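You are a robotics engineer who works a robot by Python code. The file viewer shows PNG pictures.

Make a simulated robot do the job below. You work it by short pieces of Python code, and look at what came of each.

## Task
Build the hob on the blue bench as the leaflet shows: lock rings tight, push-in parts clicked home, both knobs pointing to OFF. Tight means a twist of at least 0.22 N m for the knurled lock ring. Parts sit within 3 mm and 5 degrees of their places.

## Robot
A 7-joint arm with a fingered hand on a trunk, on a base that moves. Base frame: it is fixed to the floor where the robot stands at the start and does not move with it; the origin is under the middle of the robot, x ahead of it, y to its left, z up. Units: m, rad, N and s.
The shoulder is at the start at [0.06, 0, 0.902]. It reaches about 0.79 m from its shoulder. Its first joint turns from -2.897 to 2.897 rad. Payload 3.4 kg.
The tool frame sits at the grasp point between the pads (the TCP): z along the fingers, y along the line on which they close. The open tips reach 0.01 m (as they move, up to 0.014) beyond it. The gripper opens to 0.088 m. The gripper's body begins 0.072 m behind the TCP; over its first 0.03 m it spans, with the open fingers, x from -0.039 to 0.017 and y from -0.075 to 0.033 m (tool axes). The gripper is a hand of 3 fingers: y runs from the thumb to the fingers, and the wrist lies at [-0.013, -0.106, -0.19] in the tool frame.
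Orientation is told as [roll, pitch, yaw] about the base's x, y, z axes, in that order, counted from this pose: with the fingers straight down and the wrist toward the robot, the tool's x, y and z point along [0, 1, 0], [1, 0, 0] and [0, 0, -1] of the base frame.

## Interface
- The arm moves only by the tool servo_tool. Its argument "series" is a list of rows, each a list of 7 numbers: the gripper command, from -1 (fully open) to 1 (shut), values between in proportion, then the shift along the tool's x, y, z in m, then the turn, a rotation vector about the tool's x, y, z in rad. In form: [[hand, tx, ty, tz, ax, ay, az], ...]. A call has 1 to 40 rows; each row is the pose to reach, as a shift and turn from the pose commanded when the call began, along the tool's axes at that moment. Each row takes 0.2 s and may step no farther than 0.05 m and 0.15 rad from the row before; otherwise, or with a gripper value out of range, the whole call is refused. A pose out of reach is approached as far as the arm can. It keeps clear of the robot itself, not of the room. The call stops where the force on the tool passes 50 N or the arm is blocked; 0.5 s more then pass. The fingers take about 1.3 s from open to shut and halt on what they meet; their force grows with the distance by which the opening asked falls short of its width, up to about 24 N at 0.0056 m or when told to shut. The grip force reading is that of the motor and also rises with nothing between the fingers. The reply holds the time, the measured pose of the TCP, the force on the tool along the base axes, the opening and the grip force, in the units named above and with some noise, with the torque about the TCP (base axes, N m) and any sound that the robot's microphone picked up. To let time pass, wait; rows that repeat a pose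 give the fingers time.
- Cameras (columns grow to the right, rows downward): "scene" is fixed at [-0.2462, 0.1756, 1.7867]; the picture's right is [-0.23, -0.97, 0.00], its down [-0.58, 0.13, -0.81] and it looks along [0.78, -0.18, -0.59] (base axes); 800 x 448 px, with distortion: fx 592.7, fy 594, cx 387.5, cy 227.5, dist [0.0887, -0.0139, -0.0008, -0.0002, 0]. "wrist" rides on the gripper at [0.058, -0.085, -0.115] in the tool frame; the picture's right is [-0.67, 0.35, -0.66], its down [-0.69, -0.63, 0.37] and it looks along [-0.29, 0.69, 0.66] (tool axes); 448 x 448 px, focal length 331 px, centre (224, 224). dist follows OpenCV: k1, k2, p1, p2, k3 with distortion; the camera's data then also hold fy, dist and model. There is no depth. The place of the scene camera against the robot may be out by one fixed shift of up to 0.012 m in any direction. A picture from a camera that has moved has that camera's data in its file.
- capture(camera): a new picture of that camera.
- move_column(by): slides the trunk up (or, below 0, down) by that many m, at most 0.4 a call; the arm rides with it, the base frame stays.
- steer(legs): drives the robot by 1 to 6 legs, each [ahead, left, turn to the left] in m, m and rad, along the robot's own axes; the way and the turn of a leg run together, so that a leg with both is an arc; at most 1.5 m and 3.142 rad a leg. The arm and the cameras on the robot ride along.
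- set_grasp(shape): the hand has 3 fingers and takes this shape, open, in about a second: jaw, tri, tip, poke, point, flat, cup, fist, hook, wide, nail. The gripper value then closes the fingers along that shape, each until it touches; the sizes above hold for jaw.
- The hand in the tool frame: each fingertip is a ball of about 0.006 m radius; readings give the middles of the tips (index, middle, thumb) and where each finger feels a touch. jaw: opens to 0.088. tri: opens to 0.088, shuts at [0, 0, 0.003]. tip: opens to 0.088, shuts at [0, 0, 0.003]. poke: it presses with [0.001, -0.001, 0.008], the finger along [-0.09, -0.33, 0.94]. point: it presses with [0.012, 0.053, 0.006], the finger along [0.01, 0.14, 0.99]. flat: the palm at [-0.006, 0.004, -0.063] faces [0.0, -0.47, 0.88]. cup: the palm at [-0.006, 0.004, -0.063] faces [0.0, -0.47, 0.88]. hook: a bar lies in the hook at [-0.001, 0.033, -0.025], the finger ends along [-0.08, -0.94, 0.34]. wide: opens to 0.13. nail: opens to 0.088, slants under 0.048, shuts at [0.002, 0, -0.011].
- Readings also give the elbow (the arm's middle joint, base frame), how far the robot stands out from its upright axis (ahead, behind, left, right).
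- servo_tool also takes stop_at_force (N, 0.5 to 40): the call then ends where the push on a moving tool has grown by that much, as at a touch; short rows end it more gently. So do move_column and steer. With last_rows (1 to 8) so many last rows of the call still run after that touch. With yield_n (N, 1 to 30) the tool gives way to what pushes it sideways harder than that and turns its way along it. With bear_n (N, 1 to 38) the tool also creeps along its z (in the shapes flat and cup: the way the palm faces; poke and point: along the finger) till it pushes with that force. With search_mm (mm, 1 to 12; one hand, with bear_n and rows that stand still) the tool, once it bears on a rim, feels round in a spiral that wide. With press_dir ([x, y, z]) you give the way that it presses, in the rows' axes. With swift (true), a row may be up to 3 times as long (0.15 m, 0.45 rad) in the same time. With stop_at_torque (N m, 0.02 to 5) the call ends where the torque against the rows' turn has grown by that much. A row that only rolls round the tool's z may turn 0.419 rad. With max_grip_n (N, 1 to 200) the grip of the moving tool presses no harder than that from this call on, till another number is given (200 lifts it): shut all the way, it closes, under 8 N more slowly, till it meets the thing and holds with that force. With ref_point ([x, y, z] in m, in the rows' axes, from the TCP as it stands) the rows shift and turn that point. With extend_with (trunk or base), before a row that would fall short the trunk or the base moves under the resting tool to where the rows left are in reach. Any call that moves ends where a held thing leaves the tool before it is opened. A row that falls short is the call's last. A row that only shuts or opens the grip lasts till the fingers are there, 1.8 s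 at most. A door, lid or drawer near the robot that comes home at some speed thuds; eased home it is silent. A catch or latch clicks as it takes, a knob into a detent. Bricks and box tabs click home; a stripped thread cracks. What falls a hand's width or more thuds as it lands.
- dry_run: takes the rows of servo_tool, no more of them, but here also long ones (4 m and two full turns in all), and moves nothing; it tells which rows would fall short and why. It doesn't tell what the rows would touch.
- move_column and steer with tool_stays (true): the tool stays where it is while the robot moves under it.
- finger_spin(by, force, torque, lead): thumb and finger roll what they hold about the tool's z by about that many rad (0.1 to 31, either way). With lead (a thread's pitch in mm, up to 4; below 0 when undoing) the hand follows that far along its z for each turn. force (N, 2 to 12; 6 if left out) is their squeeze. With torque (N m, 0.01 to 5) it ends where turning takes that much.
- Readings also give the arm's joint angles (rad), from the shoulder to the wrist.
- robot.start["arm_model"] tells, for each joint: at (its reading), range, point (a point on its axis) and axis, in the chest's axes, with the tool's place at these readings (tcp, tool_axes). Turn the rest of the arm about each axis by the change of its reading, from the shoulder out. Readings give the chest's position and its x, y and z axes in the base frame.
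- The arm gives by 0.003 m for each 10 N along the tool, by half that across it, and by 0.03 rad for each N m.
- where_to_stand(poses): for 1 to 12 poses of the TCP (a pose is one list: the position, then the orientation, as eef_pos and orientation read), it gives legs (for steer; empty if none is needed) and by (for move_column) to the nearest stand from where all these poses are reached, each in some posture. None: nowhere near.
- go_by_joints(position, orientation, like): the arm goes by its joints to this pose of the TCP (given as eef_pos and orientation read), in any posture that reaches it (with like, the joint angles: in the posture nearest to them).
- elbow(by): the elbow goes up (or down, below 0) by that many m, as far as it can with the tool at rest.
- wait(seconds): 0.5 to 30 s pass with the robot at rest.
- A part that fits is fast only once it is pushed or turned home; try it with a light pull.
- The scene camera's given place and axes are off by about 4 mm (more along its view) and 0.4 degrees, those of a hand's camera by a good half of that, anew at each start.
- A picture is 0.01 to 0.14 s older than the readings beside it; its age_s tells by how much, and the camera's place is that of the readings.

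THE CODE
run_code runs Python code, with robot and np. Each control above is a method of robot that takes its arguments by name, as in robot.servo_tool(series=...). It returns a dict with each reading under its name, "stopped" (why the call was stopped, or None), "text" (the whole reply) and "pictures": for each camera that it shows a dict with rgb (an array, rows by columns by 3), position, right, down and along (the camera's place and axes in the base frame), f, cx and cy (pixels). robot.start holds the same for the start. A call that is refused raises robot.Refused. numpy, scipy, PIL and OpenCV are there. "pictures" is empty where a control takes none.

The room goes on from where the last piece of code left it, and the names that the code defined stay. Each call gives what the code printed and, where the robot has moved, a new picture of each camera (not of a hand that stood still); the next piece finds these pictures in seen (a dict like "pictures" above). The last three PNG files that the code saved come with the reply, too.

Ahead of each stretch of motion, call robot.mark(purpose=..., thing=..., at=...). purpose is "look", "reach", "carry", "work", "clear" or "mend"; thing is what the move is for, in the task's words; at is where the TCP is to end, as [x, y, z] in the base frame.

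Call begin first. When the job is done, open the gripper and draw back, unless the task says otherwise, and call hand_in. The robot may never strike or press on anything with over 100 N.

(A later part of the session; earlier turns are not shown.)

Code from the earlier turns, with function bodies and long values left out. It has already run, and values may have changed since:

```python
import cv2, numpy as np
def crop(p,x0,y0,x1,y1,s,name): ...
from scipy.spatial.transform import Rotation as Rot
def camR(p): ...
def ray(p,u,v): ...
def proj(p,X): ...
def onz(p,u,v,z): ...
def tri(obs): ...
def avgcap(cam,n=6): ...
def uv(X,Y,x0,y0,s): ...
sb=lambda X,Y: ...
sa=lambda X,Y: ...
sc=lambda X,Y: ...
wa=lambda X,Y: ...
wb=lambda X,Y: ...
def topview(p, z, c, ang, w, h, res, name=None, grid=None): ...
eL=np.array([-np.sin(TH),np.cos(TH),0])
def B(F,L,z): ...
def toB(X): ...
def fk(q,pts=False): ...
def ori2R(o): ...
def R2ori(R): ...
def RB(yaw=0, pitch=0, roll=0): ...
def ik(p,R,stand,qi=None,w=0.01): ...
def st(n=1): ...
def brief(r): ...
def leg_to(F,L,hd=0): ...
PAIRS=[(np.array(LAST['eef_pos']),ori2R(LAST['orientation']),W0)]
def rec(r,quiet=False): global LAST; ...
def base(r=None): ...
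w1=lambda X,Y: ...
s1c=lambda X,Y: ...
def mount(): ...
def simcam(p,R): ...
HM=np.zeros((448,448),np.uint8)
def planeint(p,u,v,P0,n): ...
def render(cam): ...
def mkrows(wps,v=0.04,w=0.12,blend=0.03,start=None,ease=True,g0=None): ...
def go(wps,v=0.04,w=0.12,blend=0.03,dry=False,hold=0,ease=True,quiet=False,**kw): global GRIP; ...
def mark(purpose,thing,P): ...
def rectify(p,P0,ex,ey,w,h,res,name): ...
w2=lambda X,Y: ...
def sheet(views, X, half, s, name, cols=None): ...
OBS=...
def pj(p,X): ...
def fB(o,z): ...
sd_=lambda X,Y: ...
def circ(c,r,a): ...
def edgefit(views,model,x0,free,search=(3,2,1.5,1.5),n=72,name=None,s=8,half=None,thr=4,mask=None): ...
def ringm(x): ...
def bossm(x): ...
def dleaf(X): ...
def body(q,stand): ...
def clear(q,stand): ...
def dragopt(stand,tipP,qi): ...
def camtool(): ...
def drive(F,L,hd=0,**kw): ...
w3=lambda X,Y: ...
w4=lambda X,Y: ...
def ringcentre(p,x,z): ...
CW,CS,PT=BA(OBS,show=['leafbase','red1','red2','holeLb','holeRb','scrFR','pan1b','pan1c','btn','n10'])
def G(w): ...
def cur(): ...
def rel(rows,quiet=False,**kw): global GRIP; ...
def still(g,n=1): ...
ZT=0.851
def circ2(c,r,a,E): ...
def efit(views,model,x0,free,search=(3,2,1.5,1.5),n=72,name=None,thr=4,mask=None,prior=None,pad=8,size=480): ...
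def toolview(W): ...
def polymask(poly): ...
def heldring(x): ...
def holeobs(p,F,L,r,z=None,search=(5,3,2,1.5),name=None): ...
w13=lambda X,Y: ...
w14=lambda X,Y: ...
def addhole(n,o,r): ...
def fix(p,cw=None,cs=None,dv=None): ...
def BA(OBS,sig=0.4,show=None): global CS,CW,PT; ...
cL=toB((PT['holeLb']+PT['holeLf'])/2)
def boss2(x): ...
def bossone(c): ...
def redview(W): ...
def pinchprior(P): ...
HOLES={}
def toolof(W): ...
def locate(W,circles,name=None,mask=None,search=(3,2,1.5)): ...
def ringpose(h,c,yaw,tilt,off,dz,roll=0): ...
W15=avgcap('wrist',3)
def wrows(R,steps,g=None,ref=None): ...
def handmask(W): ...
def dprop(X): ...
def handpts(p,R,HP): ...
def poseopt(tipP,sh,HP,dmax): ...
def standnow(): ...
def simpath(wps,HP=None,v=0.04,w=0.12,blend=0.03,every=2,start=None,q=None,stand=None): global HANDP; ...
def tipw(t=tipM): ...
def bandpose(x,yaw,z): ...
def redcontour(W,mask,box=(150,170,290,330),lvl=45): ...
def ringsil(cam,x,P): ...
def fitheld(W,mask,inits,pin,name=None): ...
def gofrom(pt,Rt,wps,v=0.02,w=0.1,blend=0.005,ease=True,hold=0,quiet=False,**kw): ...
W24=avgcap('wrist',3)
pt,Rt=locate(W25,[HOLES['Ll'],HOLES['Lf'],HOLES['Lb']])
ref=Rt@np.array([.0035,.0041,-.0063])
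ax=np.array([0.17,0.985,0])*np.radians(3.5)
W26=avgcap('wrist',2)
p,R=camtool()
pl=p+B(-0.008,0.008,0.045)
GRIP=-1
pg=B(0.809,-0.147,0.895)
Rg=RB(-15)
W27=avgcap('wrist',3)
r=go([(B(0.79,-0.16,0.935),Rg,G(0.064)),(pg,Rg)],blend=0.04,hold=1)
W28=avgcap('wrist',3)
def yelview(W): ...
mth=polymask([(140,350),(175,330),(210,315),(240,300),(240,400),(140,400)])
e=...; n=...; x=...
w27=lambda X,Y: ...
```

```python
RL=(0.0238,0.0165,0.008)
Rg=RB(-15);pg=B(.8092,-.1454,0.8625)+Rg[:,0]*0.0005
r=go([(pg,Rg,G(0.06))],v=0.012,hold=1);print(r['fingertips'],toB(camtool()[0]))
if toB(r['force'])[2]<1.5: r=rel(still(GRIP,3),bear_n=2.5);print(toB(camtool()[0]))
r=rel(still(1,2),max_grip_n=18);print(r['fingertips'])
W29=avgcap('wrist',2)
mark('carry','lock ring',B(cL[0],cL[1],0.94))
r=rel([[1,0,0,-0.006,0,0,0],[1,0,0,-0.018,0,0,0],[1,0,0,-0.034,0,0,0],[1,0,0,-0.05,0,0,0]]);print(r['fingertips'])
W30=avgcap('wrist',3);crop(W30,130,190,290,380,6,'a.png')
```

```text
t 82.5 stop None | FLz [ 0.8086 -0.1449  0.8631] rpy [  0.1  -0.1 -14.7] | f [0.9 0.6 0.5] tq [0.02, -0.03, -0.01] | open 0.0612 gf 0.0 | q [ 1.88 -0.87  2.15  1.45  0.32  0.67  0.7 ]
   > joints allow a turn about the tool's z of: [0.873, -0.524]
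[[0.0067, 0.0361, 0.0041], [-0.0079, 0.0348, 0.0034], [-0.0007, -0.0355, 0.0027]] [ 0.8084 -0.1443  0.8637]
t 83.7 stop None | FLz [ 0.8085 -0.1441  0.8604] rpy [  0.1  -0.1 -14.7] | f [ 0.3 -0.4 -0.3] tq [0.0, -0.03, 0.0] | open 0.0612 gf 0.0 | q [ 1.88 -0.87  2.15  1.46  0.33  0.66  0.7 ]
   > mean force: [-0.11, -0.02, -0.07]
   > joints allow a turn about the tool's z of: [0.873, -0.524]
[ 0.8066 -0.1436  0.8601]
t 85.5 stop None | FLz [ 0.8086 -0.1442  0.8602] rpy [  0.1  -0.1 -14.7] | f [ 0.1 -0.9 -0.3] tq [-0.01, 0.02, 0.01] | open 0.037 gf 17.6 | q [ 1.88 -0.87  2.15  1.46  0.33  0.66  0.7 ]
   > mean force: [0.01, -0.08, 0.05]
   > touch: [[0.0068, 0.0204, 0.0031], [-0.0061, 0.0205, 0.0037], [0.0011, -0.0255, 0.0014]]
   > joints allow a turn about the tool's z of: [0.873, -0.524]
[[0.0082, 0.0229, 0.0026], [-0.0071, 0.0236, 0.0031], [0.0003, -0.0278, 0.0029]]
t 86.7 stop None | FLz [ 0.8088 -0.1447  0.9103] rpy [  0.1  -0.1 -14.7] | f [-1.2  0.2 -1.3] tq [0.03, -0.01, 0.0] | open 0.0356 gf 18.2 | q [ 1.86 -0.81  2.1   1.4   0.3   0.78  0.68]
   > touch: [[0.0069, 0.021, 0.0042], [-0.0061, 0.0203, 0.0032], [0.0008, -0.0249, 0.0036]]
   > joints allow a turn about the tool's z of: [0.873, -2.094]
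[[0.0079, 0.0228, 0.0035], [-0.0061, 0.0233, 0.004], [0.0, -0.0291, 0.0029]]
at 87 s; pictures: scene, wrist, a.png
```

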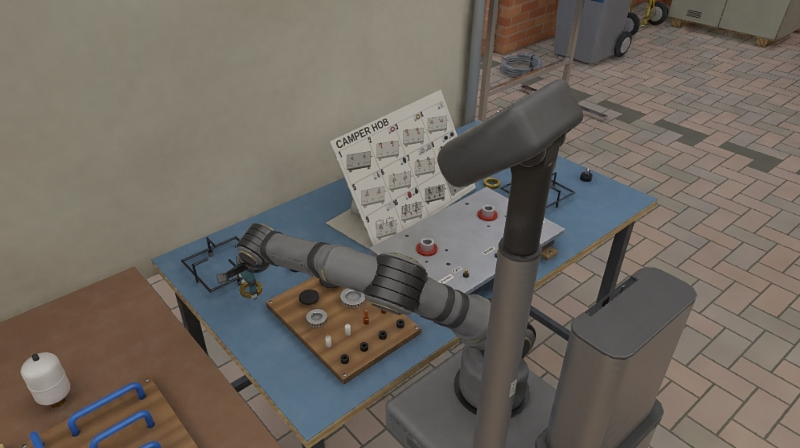

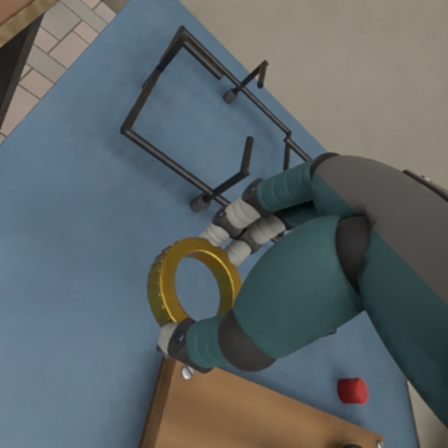

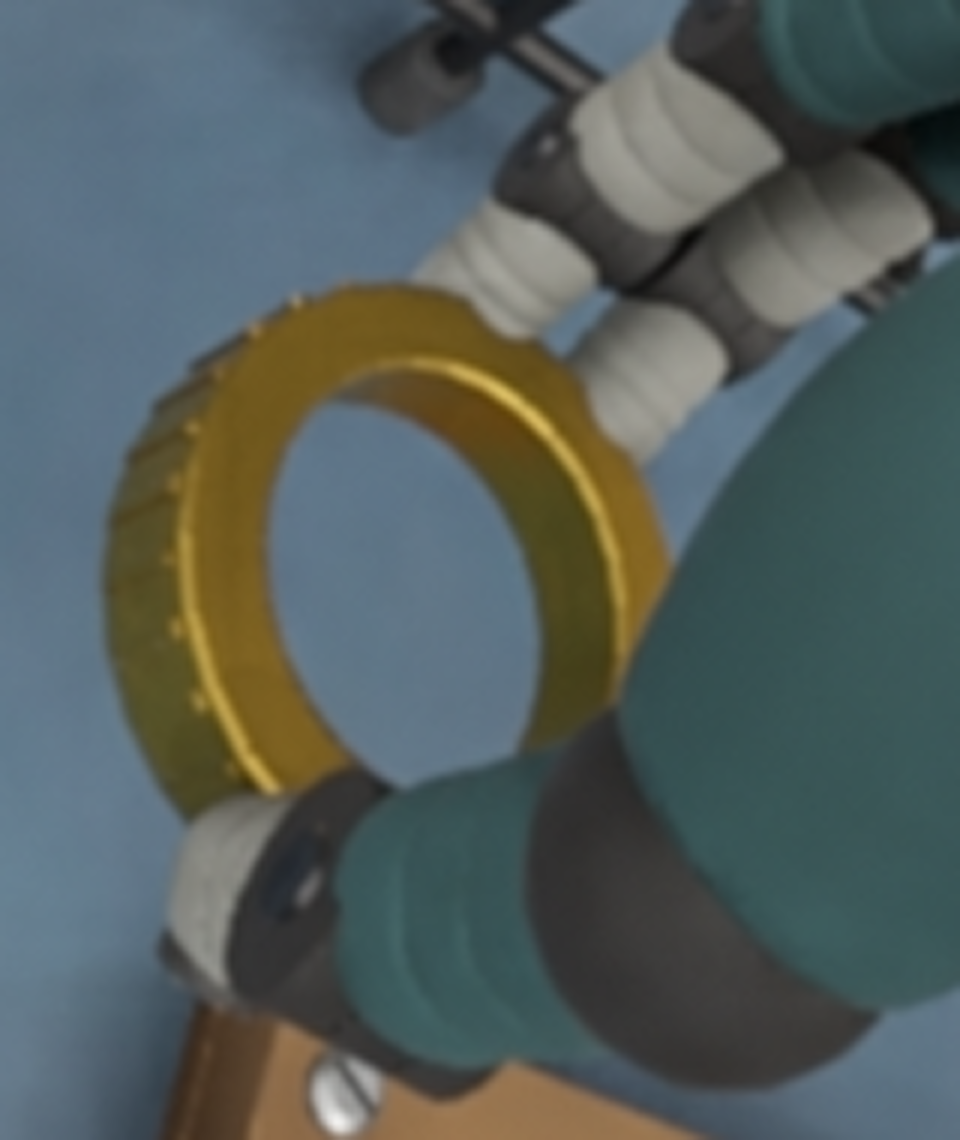

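```python
pm3=polymask([uv(X,Y,130,190,6) for X,Y in ((400,275),(470,315),(520,350),(575,375),(600,440),(650,470),(670,560),(610,700),(510,745),(350,760),(270,790),(170,810),(150,1000),(900,1000),(900,200),(400,200))])
def fitlock(W,h0,name=None):
    h,e,n=efit([yelview(toolview(W))],heldring,h0,[0,1,2,3,4],search=(6,4,3,2,1.5),name=name,mask=pm3,size=700,thr=12,n=144);print(h,e,n,np.degrees(h[3:5]));return h
hl=fitlock(W29,[.001,-.002,.0012,0,0,*RL]);hl=fitlock(W30,hl,'a.png')
def turnrows(R,a,ref=None,g=1,step=0.4,dz=0):
    N=int(np.ceil(abs(a)/step));return [[g,0,0,dz*i/N,0,0,a*i/N] for i in range(1,N+1)]
for y0 in (90,120,150):
    wps=[(B(0.76,-0.25,0.97),RB(0)),(B(0.655,-0.50,0.985),RB(y0-10)),(B(cL[0],cL[1],0.955),RB(y0))]
    wps2=wps+[(B(cL[0],cL[1],0.93),RB(y)) for y in np.arange(y0-60,-200,-60)]
    rows=mkrows(wps2,v=0.09,w=0.3,ease=False);print(y0,len(rows),robot.dry_run(series=rows)['text'])
```

```text
[ 0.0011 -0.0028 -0.0011  0.0103  0.0257  0.0238  0.0165  0.008 ] 0.248 145 [0.5913 1.4746]
[ 0.0016 -0.0028 -0.0011  0.0254  0.011   0.0238  0.0165  0.008 ] 0.097 141 [1.4569 0.6277]
90 21 every row is in reach
fingertips at the last pose, as now bent (base frame): [[0.814, -0.195, 0.924], [0.801, -0.187, 0.924], [0.836, -0.147, 0.925]]
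120 26 every row is in reach
fingertips at the last pose, as now bent (base frame): [[0.803, -0.189, 0.924], [0.796, -0.176, 0.924], [0.846, -0.158, 0.925]]
150 28 every row is in reach
fingertips at the last pose, as now bent (base frame): [[0.814, -0.195, 0.924], [0.801, -0.187, 0.924], [0.836, -0.147, 0.925]]
at 87 s; pictures: scene, wrist, a.png
```

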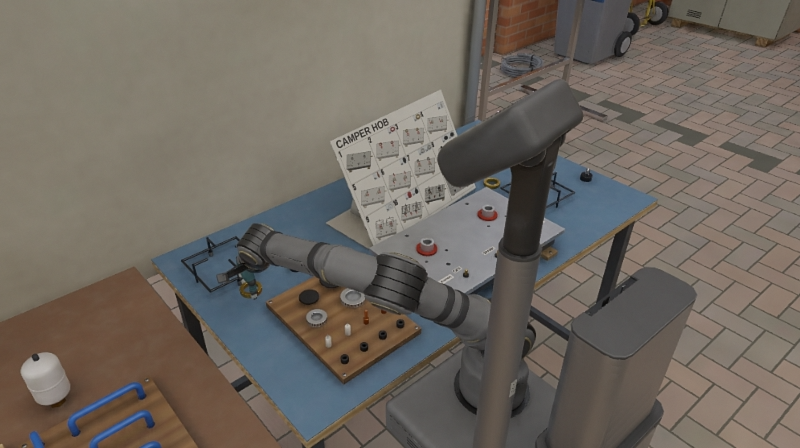

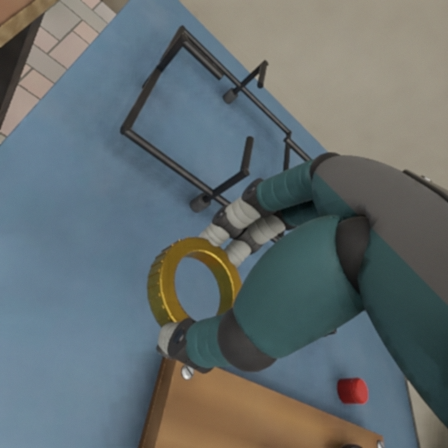

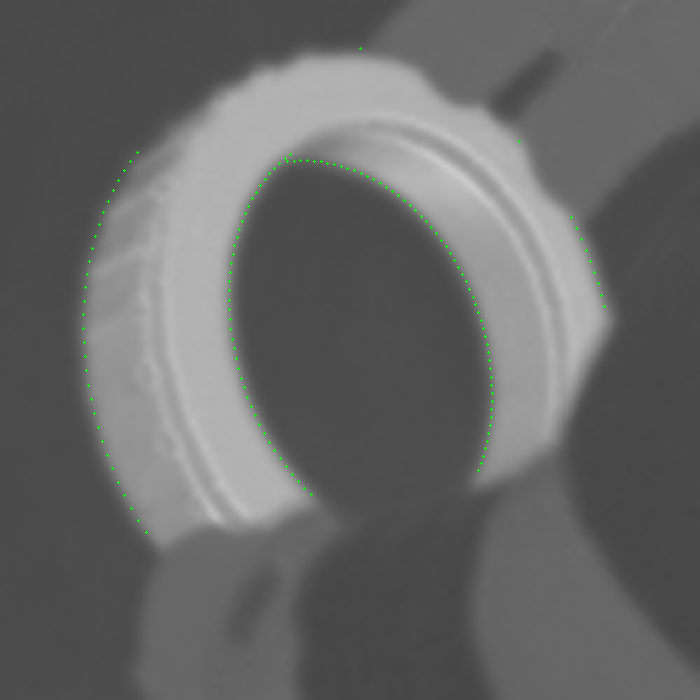

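```python
RL=(0.0241,0.0167,0.0081)
hl=fitlock(W30,np.r_[hl[:5],RL])
p,R=ringpose(hl,cL,120,0,0,0.012)
wps=[(B(0.76,-0.25,0.97),RB(10)),(B(0.655,-0.50,0.985),RB(105)),(p,R)]
r=go(wps,blend=0.05,w=0.14);print(r['fingertips'],toB(r['elbow']))
W31=avgcap('wrist',3);crop(W31,0,0,448,448,2.5,'b.png')
hl=fitlock(W31,hl,'a.png')
```

```text
[ 0.0009 -0.0018  0.0002  0.0255  0.0109  0.0241  0.0167  0.0081] 0.095 140 [1.4594 0.6223]
t 92.2 stop None | FLz [ 0.6484 -0.5296  0.9536] rpy [ -0.5  -1.5 119.7] | f [-0.1  0.9 -1. ] tq [0.03, -0.01, 0.03] | open 0.0352 gf 17.9 | q [ 1.2   0.66  1.02  1.43 -0.04  1.79 -2.25]
   > touch: [[0.0069, 0.0202, 0.0046], [-0.006, 0.0204, 0.0028], [0.0006, -0.0254, 0.0033]]
   > joints allow a turn about the tool's z of: [5.585, -0.873]
[[0.0076, 0.0228, 0.0033], [-0.0061, 0.0233, 0.004], [0.0012, -0.0275, 0.0035]] [ 0.4086 -0.554   1.1727]
[ 0.0022 -0.0031 -0.0028  0.0478  0.0249  0.0241  0.0167  0.0081] 0.208 125 [2.7398 1.4258]
at 92 s; pictures: scene, wrist, b.png, a.png
```

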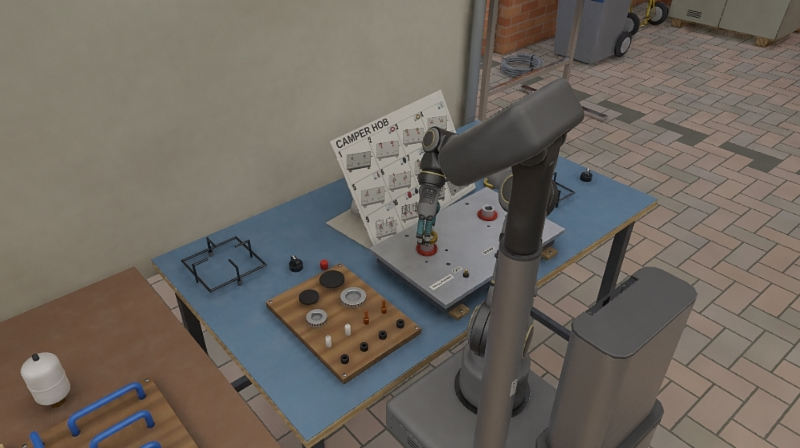

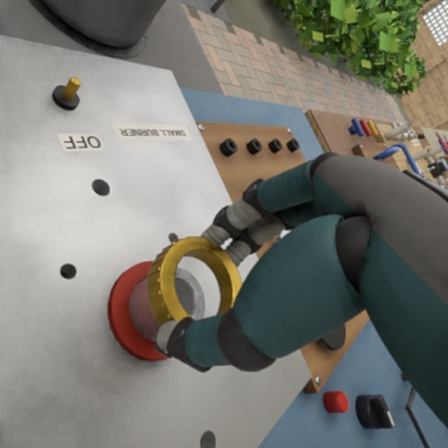

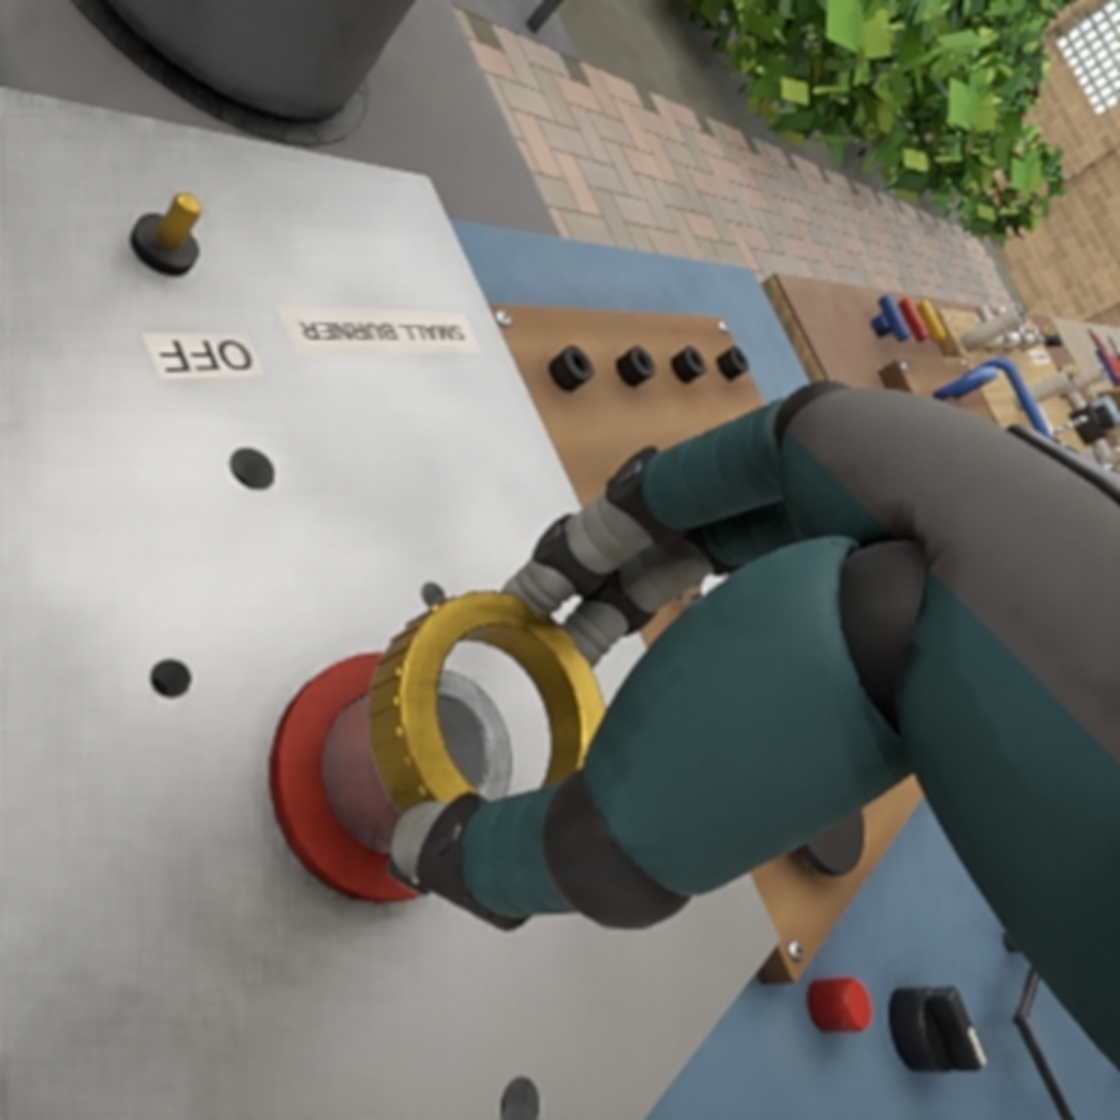

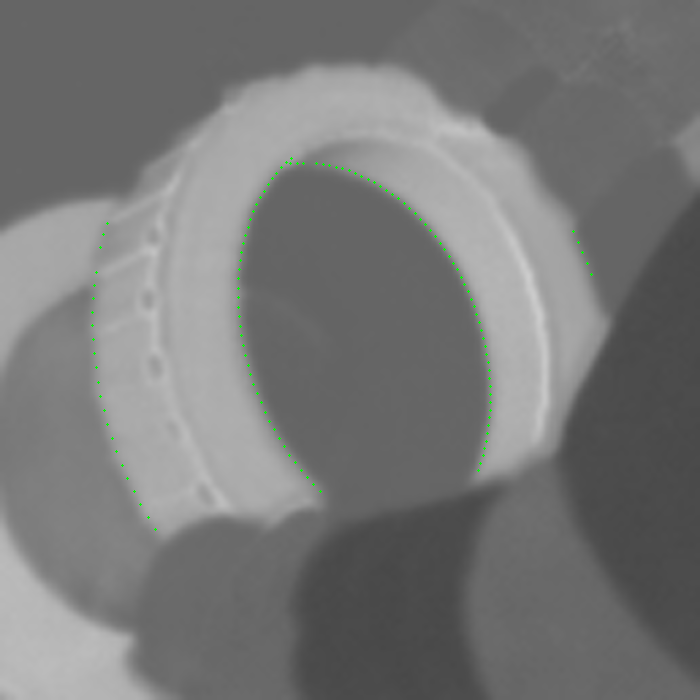

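```python
w31=lambda X,Y:(W31,)+uv(X,Y,0,0,2.5)
def addh(W,keys,search=(4,3,2,1.5)):
    for k in keys:
        c=toB(HOLES[k][0]);ob,x,e=holeobs(W,c[0],c[1],HOLES[k][1],search=search);OBS.setdefault('hole'+k,[]).append(ob);print(k,((x[:2]-c[:2])*1000).round(1),x[2].round(4),e)
addh(W31,['Lf','Lr','Lb']);addh(W24,['Lf','Ll','Lb']);addh(W15,['Rl','Rf','Rb'])
OBS['scrNR'].append(w31(503,317));OBS['scrNL'].append(w31(723,326));OBS['scrFR']+=[w31(795,950),w27(513,547)];OBS['scrFL'].append(w27(33,164));OBS['holeLb'].append(w27(850,882));OBS['pan1c']+=[w27(367,131),w31(1020,1018)]
EXTRA=[lambda X:(X['red1'][2]-(0.851+0.0017))/0.0005]
MT,MR,sd=mount();print(MT,sd,len(PAIRS))
BA(OBS,show=['hole','hob','red','scr'])
```

```text
Lf [-1.  -1.5] 0.005 0.008
Lr [-1.2 -1.5] 0.0036 0.07
Lb [-0.9 -1.5] 0.0051 0.016
Lf [-0.1 -0.5] 0.005 0.085
Ll [-0.2 -0.5] 0.0036 0.092
Lb [-0.4 -0.3] 0.005 0.11
Rl [-0.3 -0.5] 0.0036 0.092
Rf [-0.2 -0.6] 0.0051 0.079
Rb [-0.4 -0.6] 0.0049 0.098
[ 0.0583 -0.0855 -0.1151] [0.0008 0.0009 0.0008] 52
cw [ 0.0009  0.0009  0.0028 -0.0027 -0.0003 -0.0017] [0.0005 0.0005 0.0007 0.0016 0.0015 0.0013]
cs [ 0.0021 -0.0044 -0.0004  0.0025 -0.0007  0.0009]
dv rms [0.0003 0.0004 0.0004 0.0004 0.0006 0.0009]
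red1 [ 0.97   -0.3331  0.8526] sd [1.  0.8 0.5] [(-0.0, -0.0), (-0.1, -0.1), (0.0, -0.0), (0.1, -0.1), (-0.0, 0.2)]
red2 [ 1.0622 -0.5542  0.8526] sd [2.5 1.1 0.6] [(-0.0, 0.1), (0.1, -0.0)]
scrFR [ 0.7814 -0.3677  0.8665] sd [0.6 0.6 0.7] [(-0.1, 0.2), (0.0, -0.1), (-0.1, -0.0), (-0.0, 0.6), (0.1, -0.4), (-0.2, 0.0), (0.2, -0.2)]
scrFL [ 0.7819 -0.1742  0.8665] sd [0.9 0.8 0.8] [(0.1, -0.2), (0.1, 0.1), (-0.1, -0.1)]
scrNL [ 0.508  -0.1739  0.8665] sd [0.8 0.7 0.8] [(0.0, 0.1), (0.0, 0.1), (0.1, 0.1)]
scrNR [ 0.5077 -0.3677  0.8666] sd [0.8 0.7 0.7] [(-0.1, 0.1), (-0.1, 0.1), (-0.1, 0.2)]
hobFL [ 0.7438 -0.4313  0.9103] sd [0.7 0.6 0.7] [(-0.2, -1.3), (0.0, -0.0), (-0.3, -1.5), (-0.1, 0.6)]
hobFR [ 0.7454 -0.8491  0.9103] sd [1.2 0.9 0.7] [(-0.4, -0.2), (0.2, 0.6), (-0.2, -0.1)]
holeLb [ 0.7216 -0.5322  0.9102] sd [0.5 0.5 0.7] [(-0.2, -0.1), (0.0, -0.1), (-0.0, -0.0), (0.5, 0.6), (0.1, -0.1), (0.0, -0.1), (-0.2, -0.0)]
holeLl [ 0.6169 -0.4994  0.9103] sd [0.5 0.5 0.7] [(-0.0, -0.1), (0.1, -0.2), (-0.0, 0.1), (-0.0, 0.1)]
holeRb [ 0.7216 -0.7484  0.9102] sd [0.8 0.6 0.7] [(0.1, -0.0), (-0.2, 0.1), (0.2, -0.1), (-0.0, 0.0), (-0.0, -0.1)]
holeLr [ 0.6168 -0.5652  0.9103] sd [0.5 0.5 0.7] [(-0.0, 0.2), (-0.1, 0.0), (-0.0, 0.1)]
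holeLf [ 0.5779 -0.5323  0.9103] sd [0.5 0.5 0.7] [(0.1, -0.1), (-0.0, 0.0), (0.0, -0.0), (0.0, -0.0)]
holeRl [ 0.6167 -0.7155  0.9103] sd [0.6 0.6 0.7] [(0.2, 0.0), (-0.1, -0.0), (-0.0, 0.1), (0.0, -0.1)]
holeRf [ 0.5776 -0.7485  0.9103] sd [0.7 0.6 0.7] [(-0.1, -0.1), (0.1, -0.1), (-0.1, 0.1)]
at 92 s; pictures: none, as the robot has not moved
```

```python
ZH=PT['holeLb'][2];ZB=ZH+0.0237
cL=toB((PT['holeLb']+PT['holeLf'])/2);cR=toB((PT['holeRb']+PT['holeRf'])/2);print(cL,cR)
for s,c in (('L',cL),('R',cR)):
    HOLES[s+'b']=(B(c[0]+.0719,c[1],ZH),.005);HOLES[s+'f']=(B(c[0]-.0719,c[1],ZH),.005)
    HOLES[s+'l']=(B(c[0]-.0329,c[1]+.0329,ZH),.00355);HOLES[s+'r']=(B(c[0]-.0329,c[1]-.0329,ZH),.00355)
def fitlock(W,h0,name=None,ztop=0.0006):
    h,e,n=efit([yelview(toolview(W))],heldring,np.r_[h0[:2],ztop,h0[3:]],[0,1,3,4,5,6],search=(6,4,3,2,1.5),name=name,mask=pm3,size=700,thr=12,n=144);print(h,e,n,np.degrees(h[3:5]));return h
fitlock(W30,np.r_[hl[:5],RL]);hl=fitlock(W31,np.r_[hl[:5],RL])
pt,Rt=locate(W31,[HOLES['Lr'],HOLES['Lf'],HOLES['Lb']])
def report(h,c,z):
    Et=Rot.from_rotvec([h[3],h[4],0]).as_matrix();print('bottom centre',(toB(pt+Rt@(h[:3]+Et[:,2]*h[7]))-[c[0],c[1],z])*1000,'axis',toB(Rt@Et[:,2]))
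report(hl,cL,ZB)
```

```text
[ 0.6497 -0.5323  0.9102] [ 0.6496 -0.7485  0.9103]
[ 0.0004 -0.0016  0.0006  0.0227  0.0079  0.0241  0.0167  0.0081] 0.103 142 [1.2983 0.4519]
[ 0.0004 -0.0007  0.0006  0.0349  0.0109  0.0248  0.0168  0.0081] 0.103 125 [1.9978 0.6267]
locate [-0.823  -0.243   0.2654] [ 0.3687 -1.284  -0.1826] 0.086 93 tool [ 0.6486 -0.529   0.9533]
bottom centre [-1.1712  2.4322 10.6105] axis [ 0.0001 -0.0094 -1.    ]
at 92 s; pictures: none, as the robot has not moved
```

```python
hl[1]=-0.0012
r=rel(wrows(Rt,[(.0006,-.0013,-.003),(.0009,-.002,-.007),(.0009,-.002,-.0095)]))
W32=avgcap('wrist',2);pt,Rt=locate(W32,[HOLES['Lr'],HOLES['Lf']]);report(hl,cL,ZB);crop(W32,90,200,260,380,6,'a.png')
```

```text
t 93.1 stop None | FLz [ 0.6474 -0.5325  0.9449] rpy [ -0.3  -1.6 119.6] | f [-0.9  0.5 -1.2] tq [0.03, 0.01, -0.03] | open 0.0352 gf 17.7 | q [ 1.2   0.68  1.01  1.44 -0.05  1.77 -2.26]
   > touch: [[0.0067, 0.0199, 0.0043], [-0.0067, 0.0203, 0.0026], [0.0007, -0.0256, 0.0025]]
   > joints allow a turn about the tool's z of: [5.585, -0.873]
locate [-1.6509  0.1549  0.0812] [-0.187   0.164  -0.8825] 0.097 72 tool [ 0.6483 -0.5309  0.9443]
bottom centre [-1.1601  0.1072  1.6034] axis [ 0.0011 -0.0083 -1.    ]
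at 93 s; pictures: scene, wrist, a.png
```

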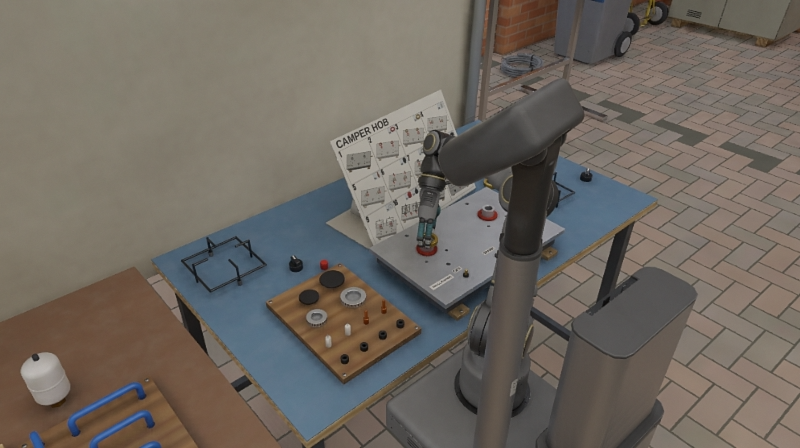

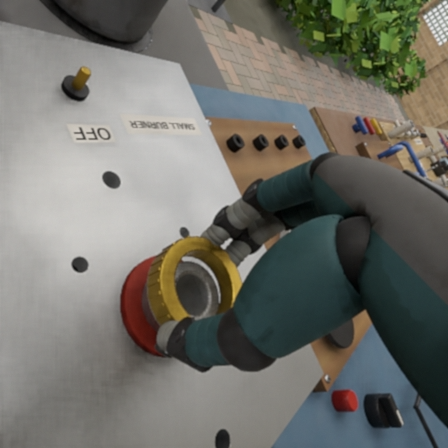

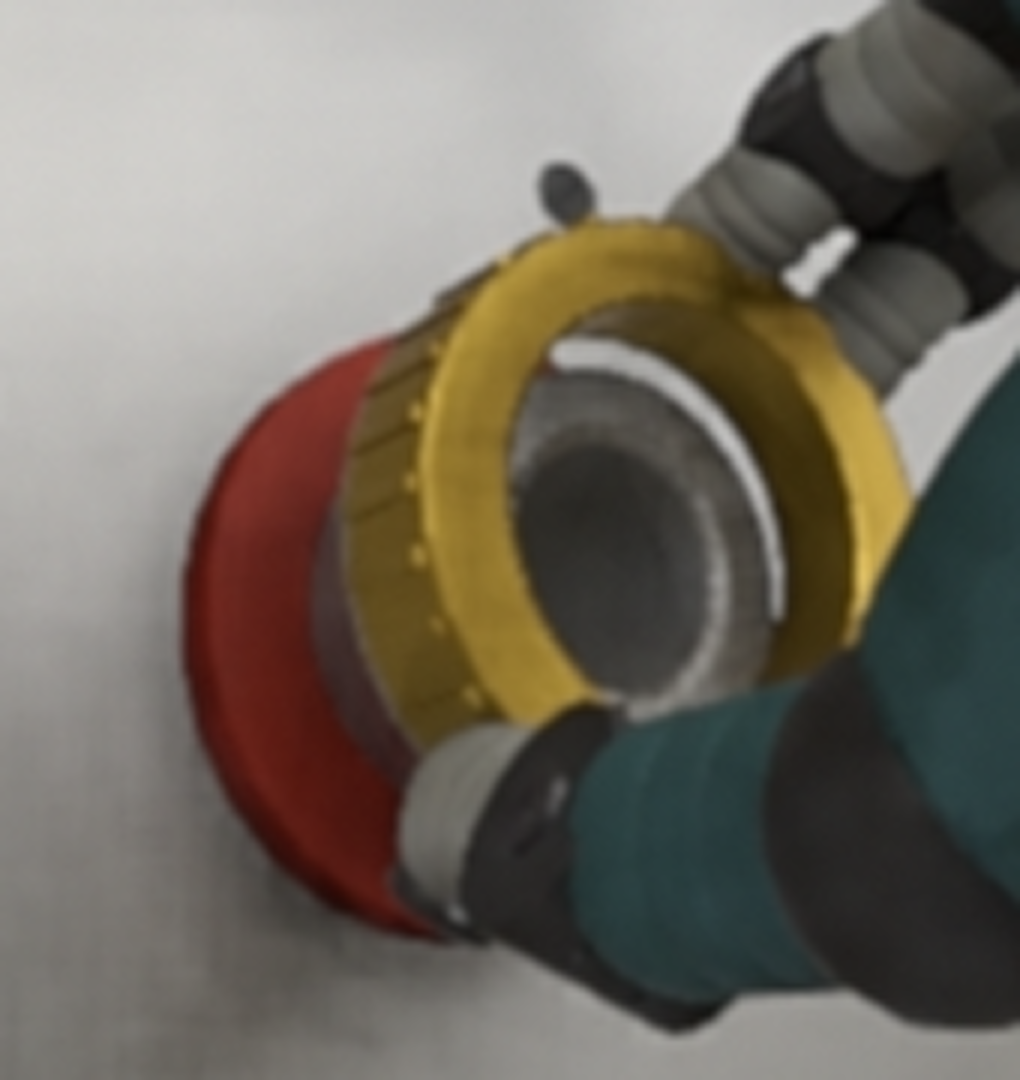

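```python
r=rel(wrows(Rt,[(.0012,0,-.0005),(.0012,0,-.002)]+[(.0012,0,-.003)]*5),bear_n=4)
W33=avgcap('wrist',2);pt,Rt=locate(W33,[HOLES['Lr'],HOLES['Lf']]);report(hl,cL,ZB);crop(W33,90,200,260,380,6,'a.png')
```

```text
t 95.1 stop None | FLz [ 0.6502 -0.5305  0.9309] rpy [ -0.3  -1.6 119.6] | f [-0.2 -0.8 -0.9] tq [-0.01, -0.01, 0.02] | open 0.0352 gf 18.2 | q [ 1.2   0.69  1.    1.46 -0.06  1.74 -2.26]
   > mean force: [-0.19, -0.12, -0.95]
   > touch: [[0.0073, 0.0195, 0.0035], [-0.0063, 0.0207, 0.0038], [0.0012, -0.0254, 0.0035]]
   > joints allow a turn about the tool's z of: [5.76, -1.047]
locate [ 0.0025 -0.5294 -0.8538] [-0.4094 -1.0704 -0.1762] 0.105 72 tool [ 0.6494 -0.5301  0.9318]
bottom centre [ -0.1197   0.8832 -10.8846] axis [ 0.0012 -0.0076 -1.    ]
at 95 s; pictures: scene, wrist, a.png
```

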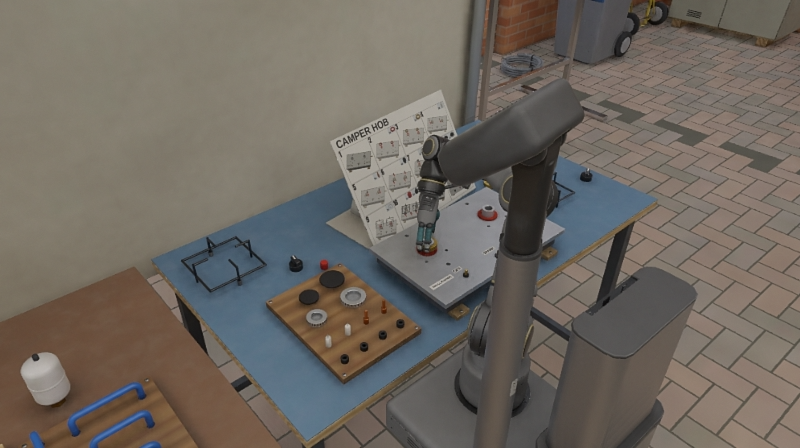

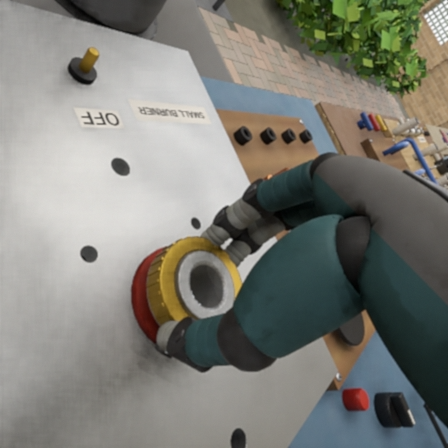

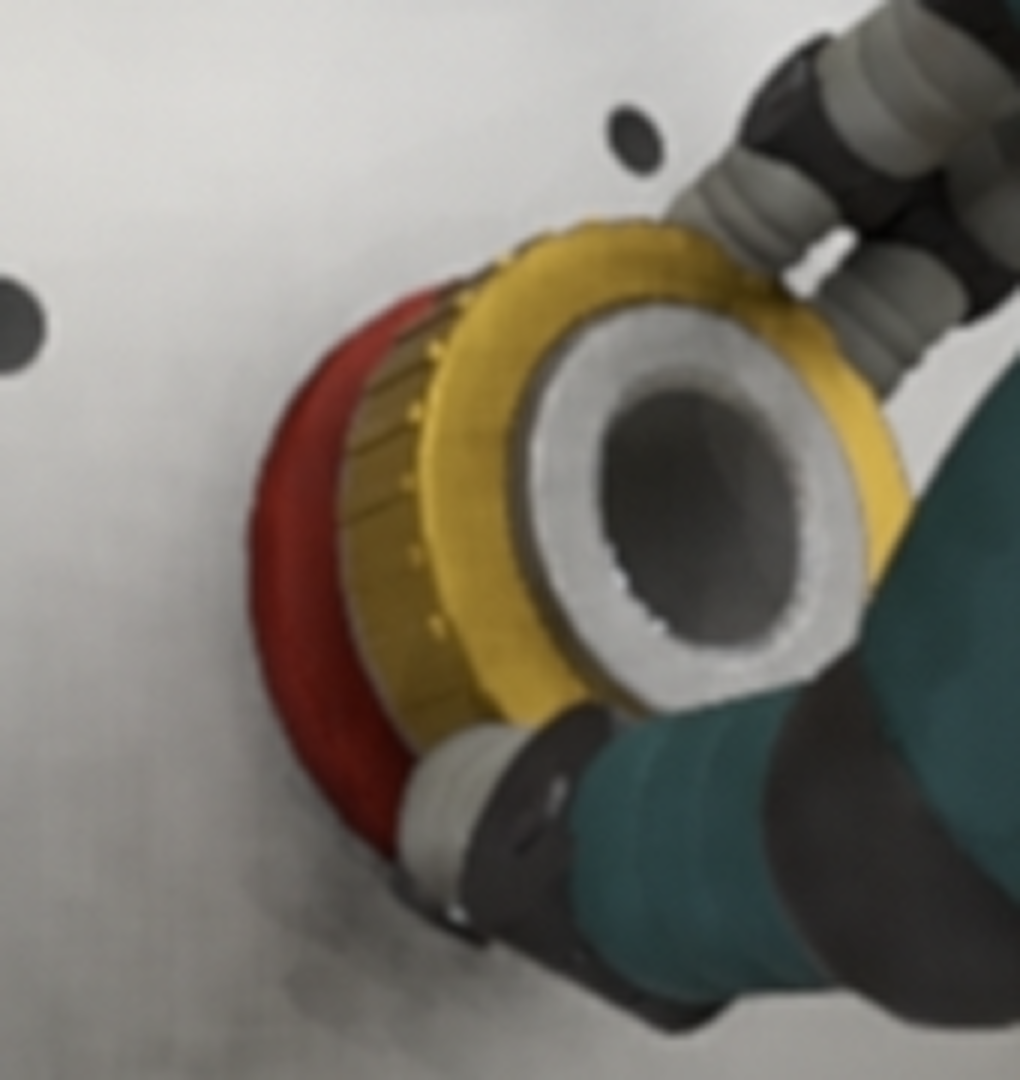

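```python
r=rel(still(1,7),bear_n=5)
W34=avgcap('wrist',2);pt,Rt=locate(W34,[HOLES['Lr'],HOLES['Lf'],HOLES['Ll']]);report(hl,cL,ZB);crop(W34,90,200,260,380,6,'a.png')
```

```text
t 96.6 stop None | FLz [ 0.6485 -0.5314  0.9296] rpy [ -0.5  -1.3 119.6] | f [ 0.9 -0.5  2.5] tq [-0.02, -0.1, -0.02] | open 0.0348 gf 17.7 | q [ 1.19  0.69  1.    1.46 -0.07  1.73 -2.26]
   > mean force: [0.76, 0.01, 2.42]
   > touch: [[0.007, 0.0202, 0.003], [-0.0062, 0.0198, 0.0042], [0.0003, -0.0245, 0.0028]]
   > joints allow a turn about the tool's z of: [5.76, -1.047]
locate [ 0.4024 -0.217  -0.3771] [ 0.4007 -0.7383 -0.7405] 0.116 108 tool [ 0.6497 -0.5305  0.9294]
bottom centre [  0.1976   0.525  -13.2196] axis [ 0.0032 -0.0111 -0.9999]
at 97 s; pictures: scene, wrist, a.png
```

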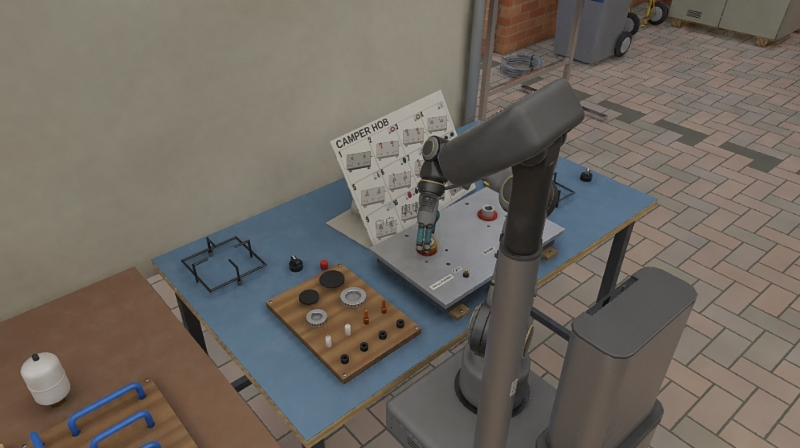

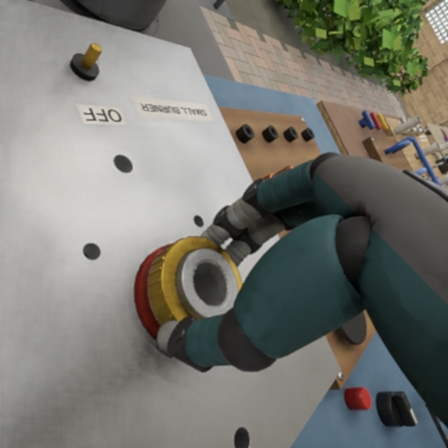

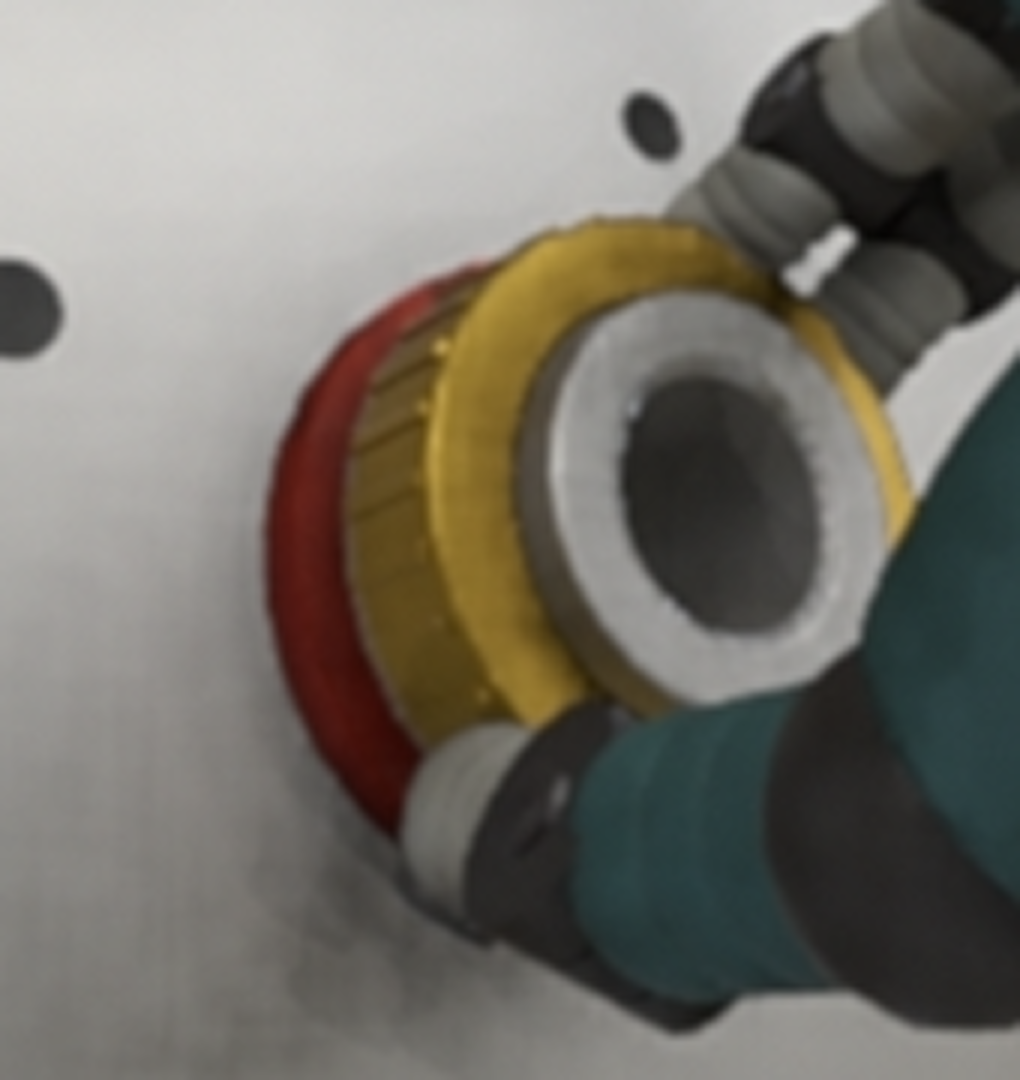

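```python
mark('work','lock ring',B(cL[0],cL[1],0.922))
zt=Rt.T@[0,0,-1.];rv=np.cross([0,0,1.],zt);print(rv)
REF=[0.0004,-0.0013,0.004]
r=rel([[1,0,0,0]+list(rv)],ref_point=REF,bear_n=4)
def screw(a,step=0.22,bear=4,tq=0.25,g=1,ref=None,**kw):
    n=int(np.ceil(a/step));ang=np.r_[step*0.5,step*0.5+np.linspace(0,a-step*0.5,n+1)[1:]]
    k=dict(ref_point=ref or REF)
    if bear: k['bear_n']=bear
    if tq: k['stop_at_torque']=tq
    k.update(kw)
    return rel([[g,0,0,0,0,0,x] for x in ang],**k)
r=screw(2.4)
W35=avgcap('wrist',2);crop(W35,90,200,260,380,6,'a.png');print(toB(camtool()[0]))
```

```text
[ 0.0236  0.0082 -0.    ]
t 97.3 stop None | FLz [ 0.6484 -0.5312  0.9297] rpy [ -0.4  -0.4 119.5] | f [-0.2  0.   3.2] tq [-0.01, -0.01, 0.0] | open 0.0348 gf 17.8 | q [ 1.2   0.68  1.    1.48 -0.07  1.72 -2.26]
   > touch: [[0.0073, 0.02, 0.0041], [-0.0061, 0.0194, 0.0032], [0.0007, -0.0247, 0.0031]]
   > joints allow a turn about the tool's z of: [5.934, -1.047]
t 100.2 stop None | FLz [ 0.6517 -0.5352  0.928 ] rpy [  0.7  -0.1 -18.2] | f [ 5.4 -0.8  2.9] tq [0.0, 0.03, 0.08] | open 0.0356 gf 17.7 | q [ 1.61 -0.51  0.97  2.35  1.04  0.68 -0.96]
   > touch: [[0.0059, 0.0207, 0.0025], [-0.0073, 0.02, 0.0032], [0.0024, -0.0244, 0.0024]]
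   > joints allow a turn about the tool's z of: [3.491, -3.491]
[ 0.6516 -0.5337  0.9277]
at 100 s; pictures: scene, wrist, a.png
```

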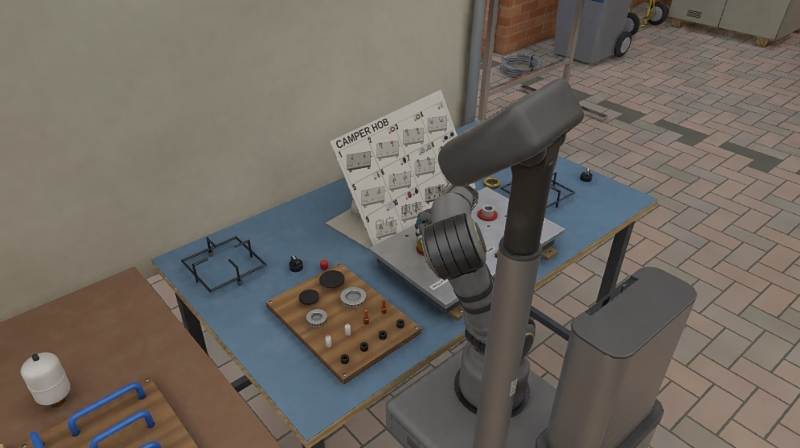

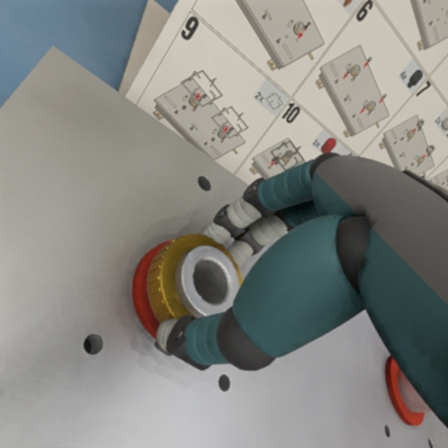

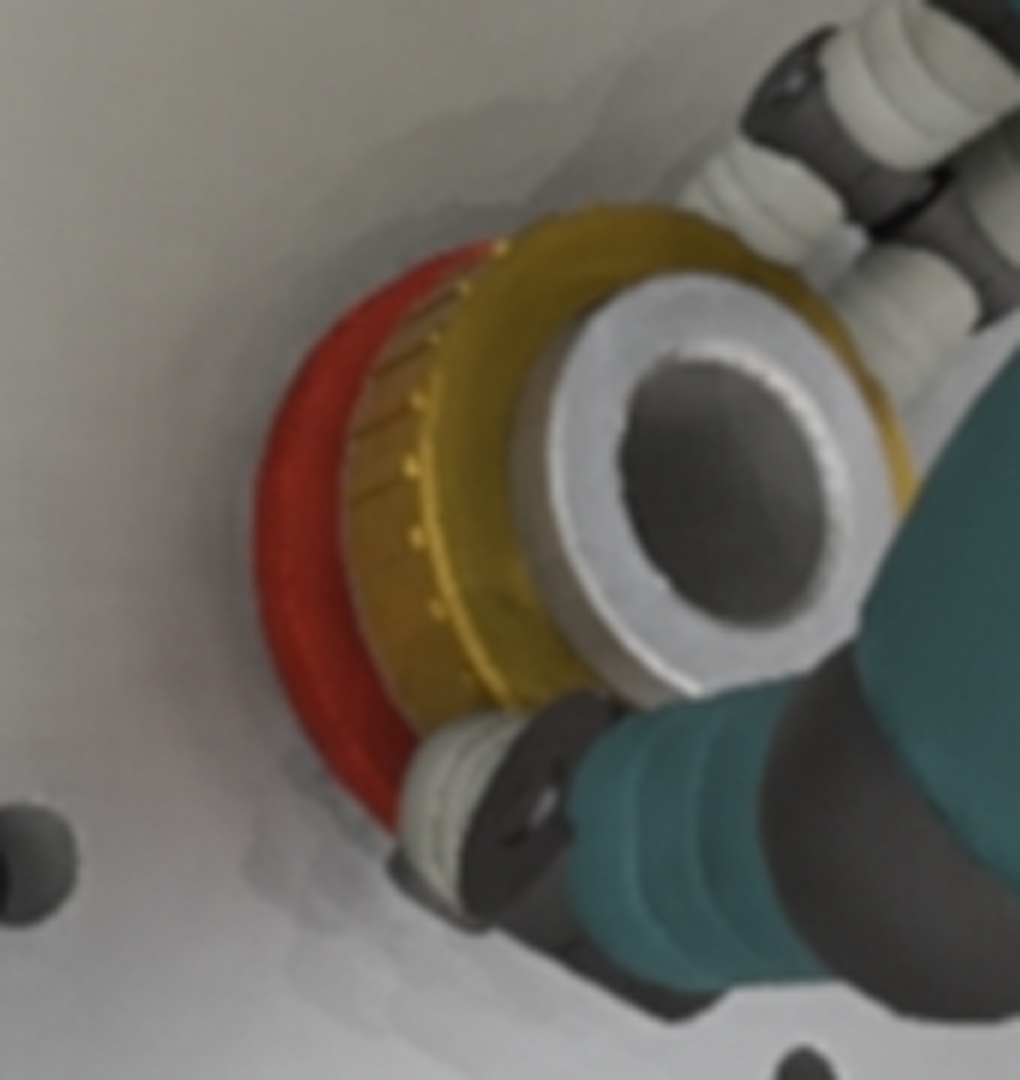

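```python
def camat(W,pt,Rt):
    c=simcam(pt,Rt);c['rgb']=W['rgb'];return fix(c)
def visible(W,keys,hand=None):
    out=[];hm=cv2.dilate(HM,np.ones((25,25)))
    for k in keys:
        u=pj(fix(W),HOLES[k][0])[0]
        if 14<u[0]<434 and 14<u[1]<434 and not hm[int(u[1]),int(u[0])]: out.append(k)
    return out
def ringheight(W,c,keys,z0,name=None):
    pt,Rt=locate(W,[HOLES[k] for k in keys]);cam=camat(W,pt,Rt)
    a=W['rgb'].astype(float);s=(a[...,1]-a[...,2])/(a[...,1]+a[...,2]+20);cam['rgb']=np.repeat(np.clip(s*250+60,0,255).astype(np.uint8)[...,None],3,2)
    x,e,n=efit([cam],lambda x:[(B(c[0],c[1],x[0]),RL[0],'near')],[z0],[0],search=(4,3,2,1.5),mask=lambda k,u,j:u[1]>315 or u[0]>200,name=name,n=144,thr=10)
    print('ring bottom above plate mm',round((x[0]-ZH)*1000,2),e,n);return pt,Rt,x[0]
ringheight(W34,cL,['Lr','Lf','Ll'],ZH+.0105);pt,Rt,zr=ringheight(W35,cL,['Ll','Lr','Lb'],ZH+.009,'a.png')
d=Rt.T@B(0.0007,0,0)
ang=np.r_[0.1,0.1+np.linspace(0,2.5,11)[1:]]
r=rel([[1,d[0],d[1],0,0,0,a] for a in ang],ref_point=REF,bear_n=4,stop_at_torque=0.25)
W36=avgcap('wrist',2);crop(W36,0,0,448,448,2,'b.png');print(toB(camtool()[0]),visible(W36,HOLES))
```

```text
locate [ 0.4024 -0.217  -0.3771] [ 0.4007 -0.7383 -0.7405] 0.116 108 tool [ 0.6497 -0.5305  0.9294]
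ring bottom above plate mm 11.96 0.292 29
locate [ 1.2712  0.3008 -0.0998] [0.6121 2.9105 0.2133] 0.133 108 tool [ 0.6505 -0.5342  0.9281]
ring bottom above plate mm 11.48 0.286 27
t 102.9 stop None | FLz [ 0.6486 -0.5325  0.9263] rpy [   0.    -0.2 -167.3] | f [-1.1 -0.6  3.3] tq [0.0, 0.0, 0.02] | open 0.036 gf 17.6 | q [ 2.5  -1.37  1.35  1.53  0.72  2.    1.77]
   > touch: [[0.007, 0.0199, 0.0028], [-0.0067, 0.0197, 0.0037], [0.0013, -0.0252, 0.0027]]
   > joints allow a turn about the tool's z of: [0.873, -6.109]
[ 0.6488 -0.5323  0.9266] ['Lb', 'Lr']
at 103 s; pictures: scene, wrist, a.png, b.png
```

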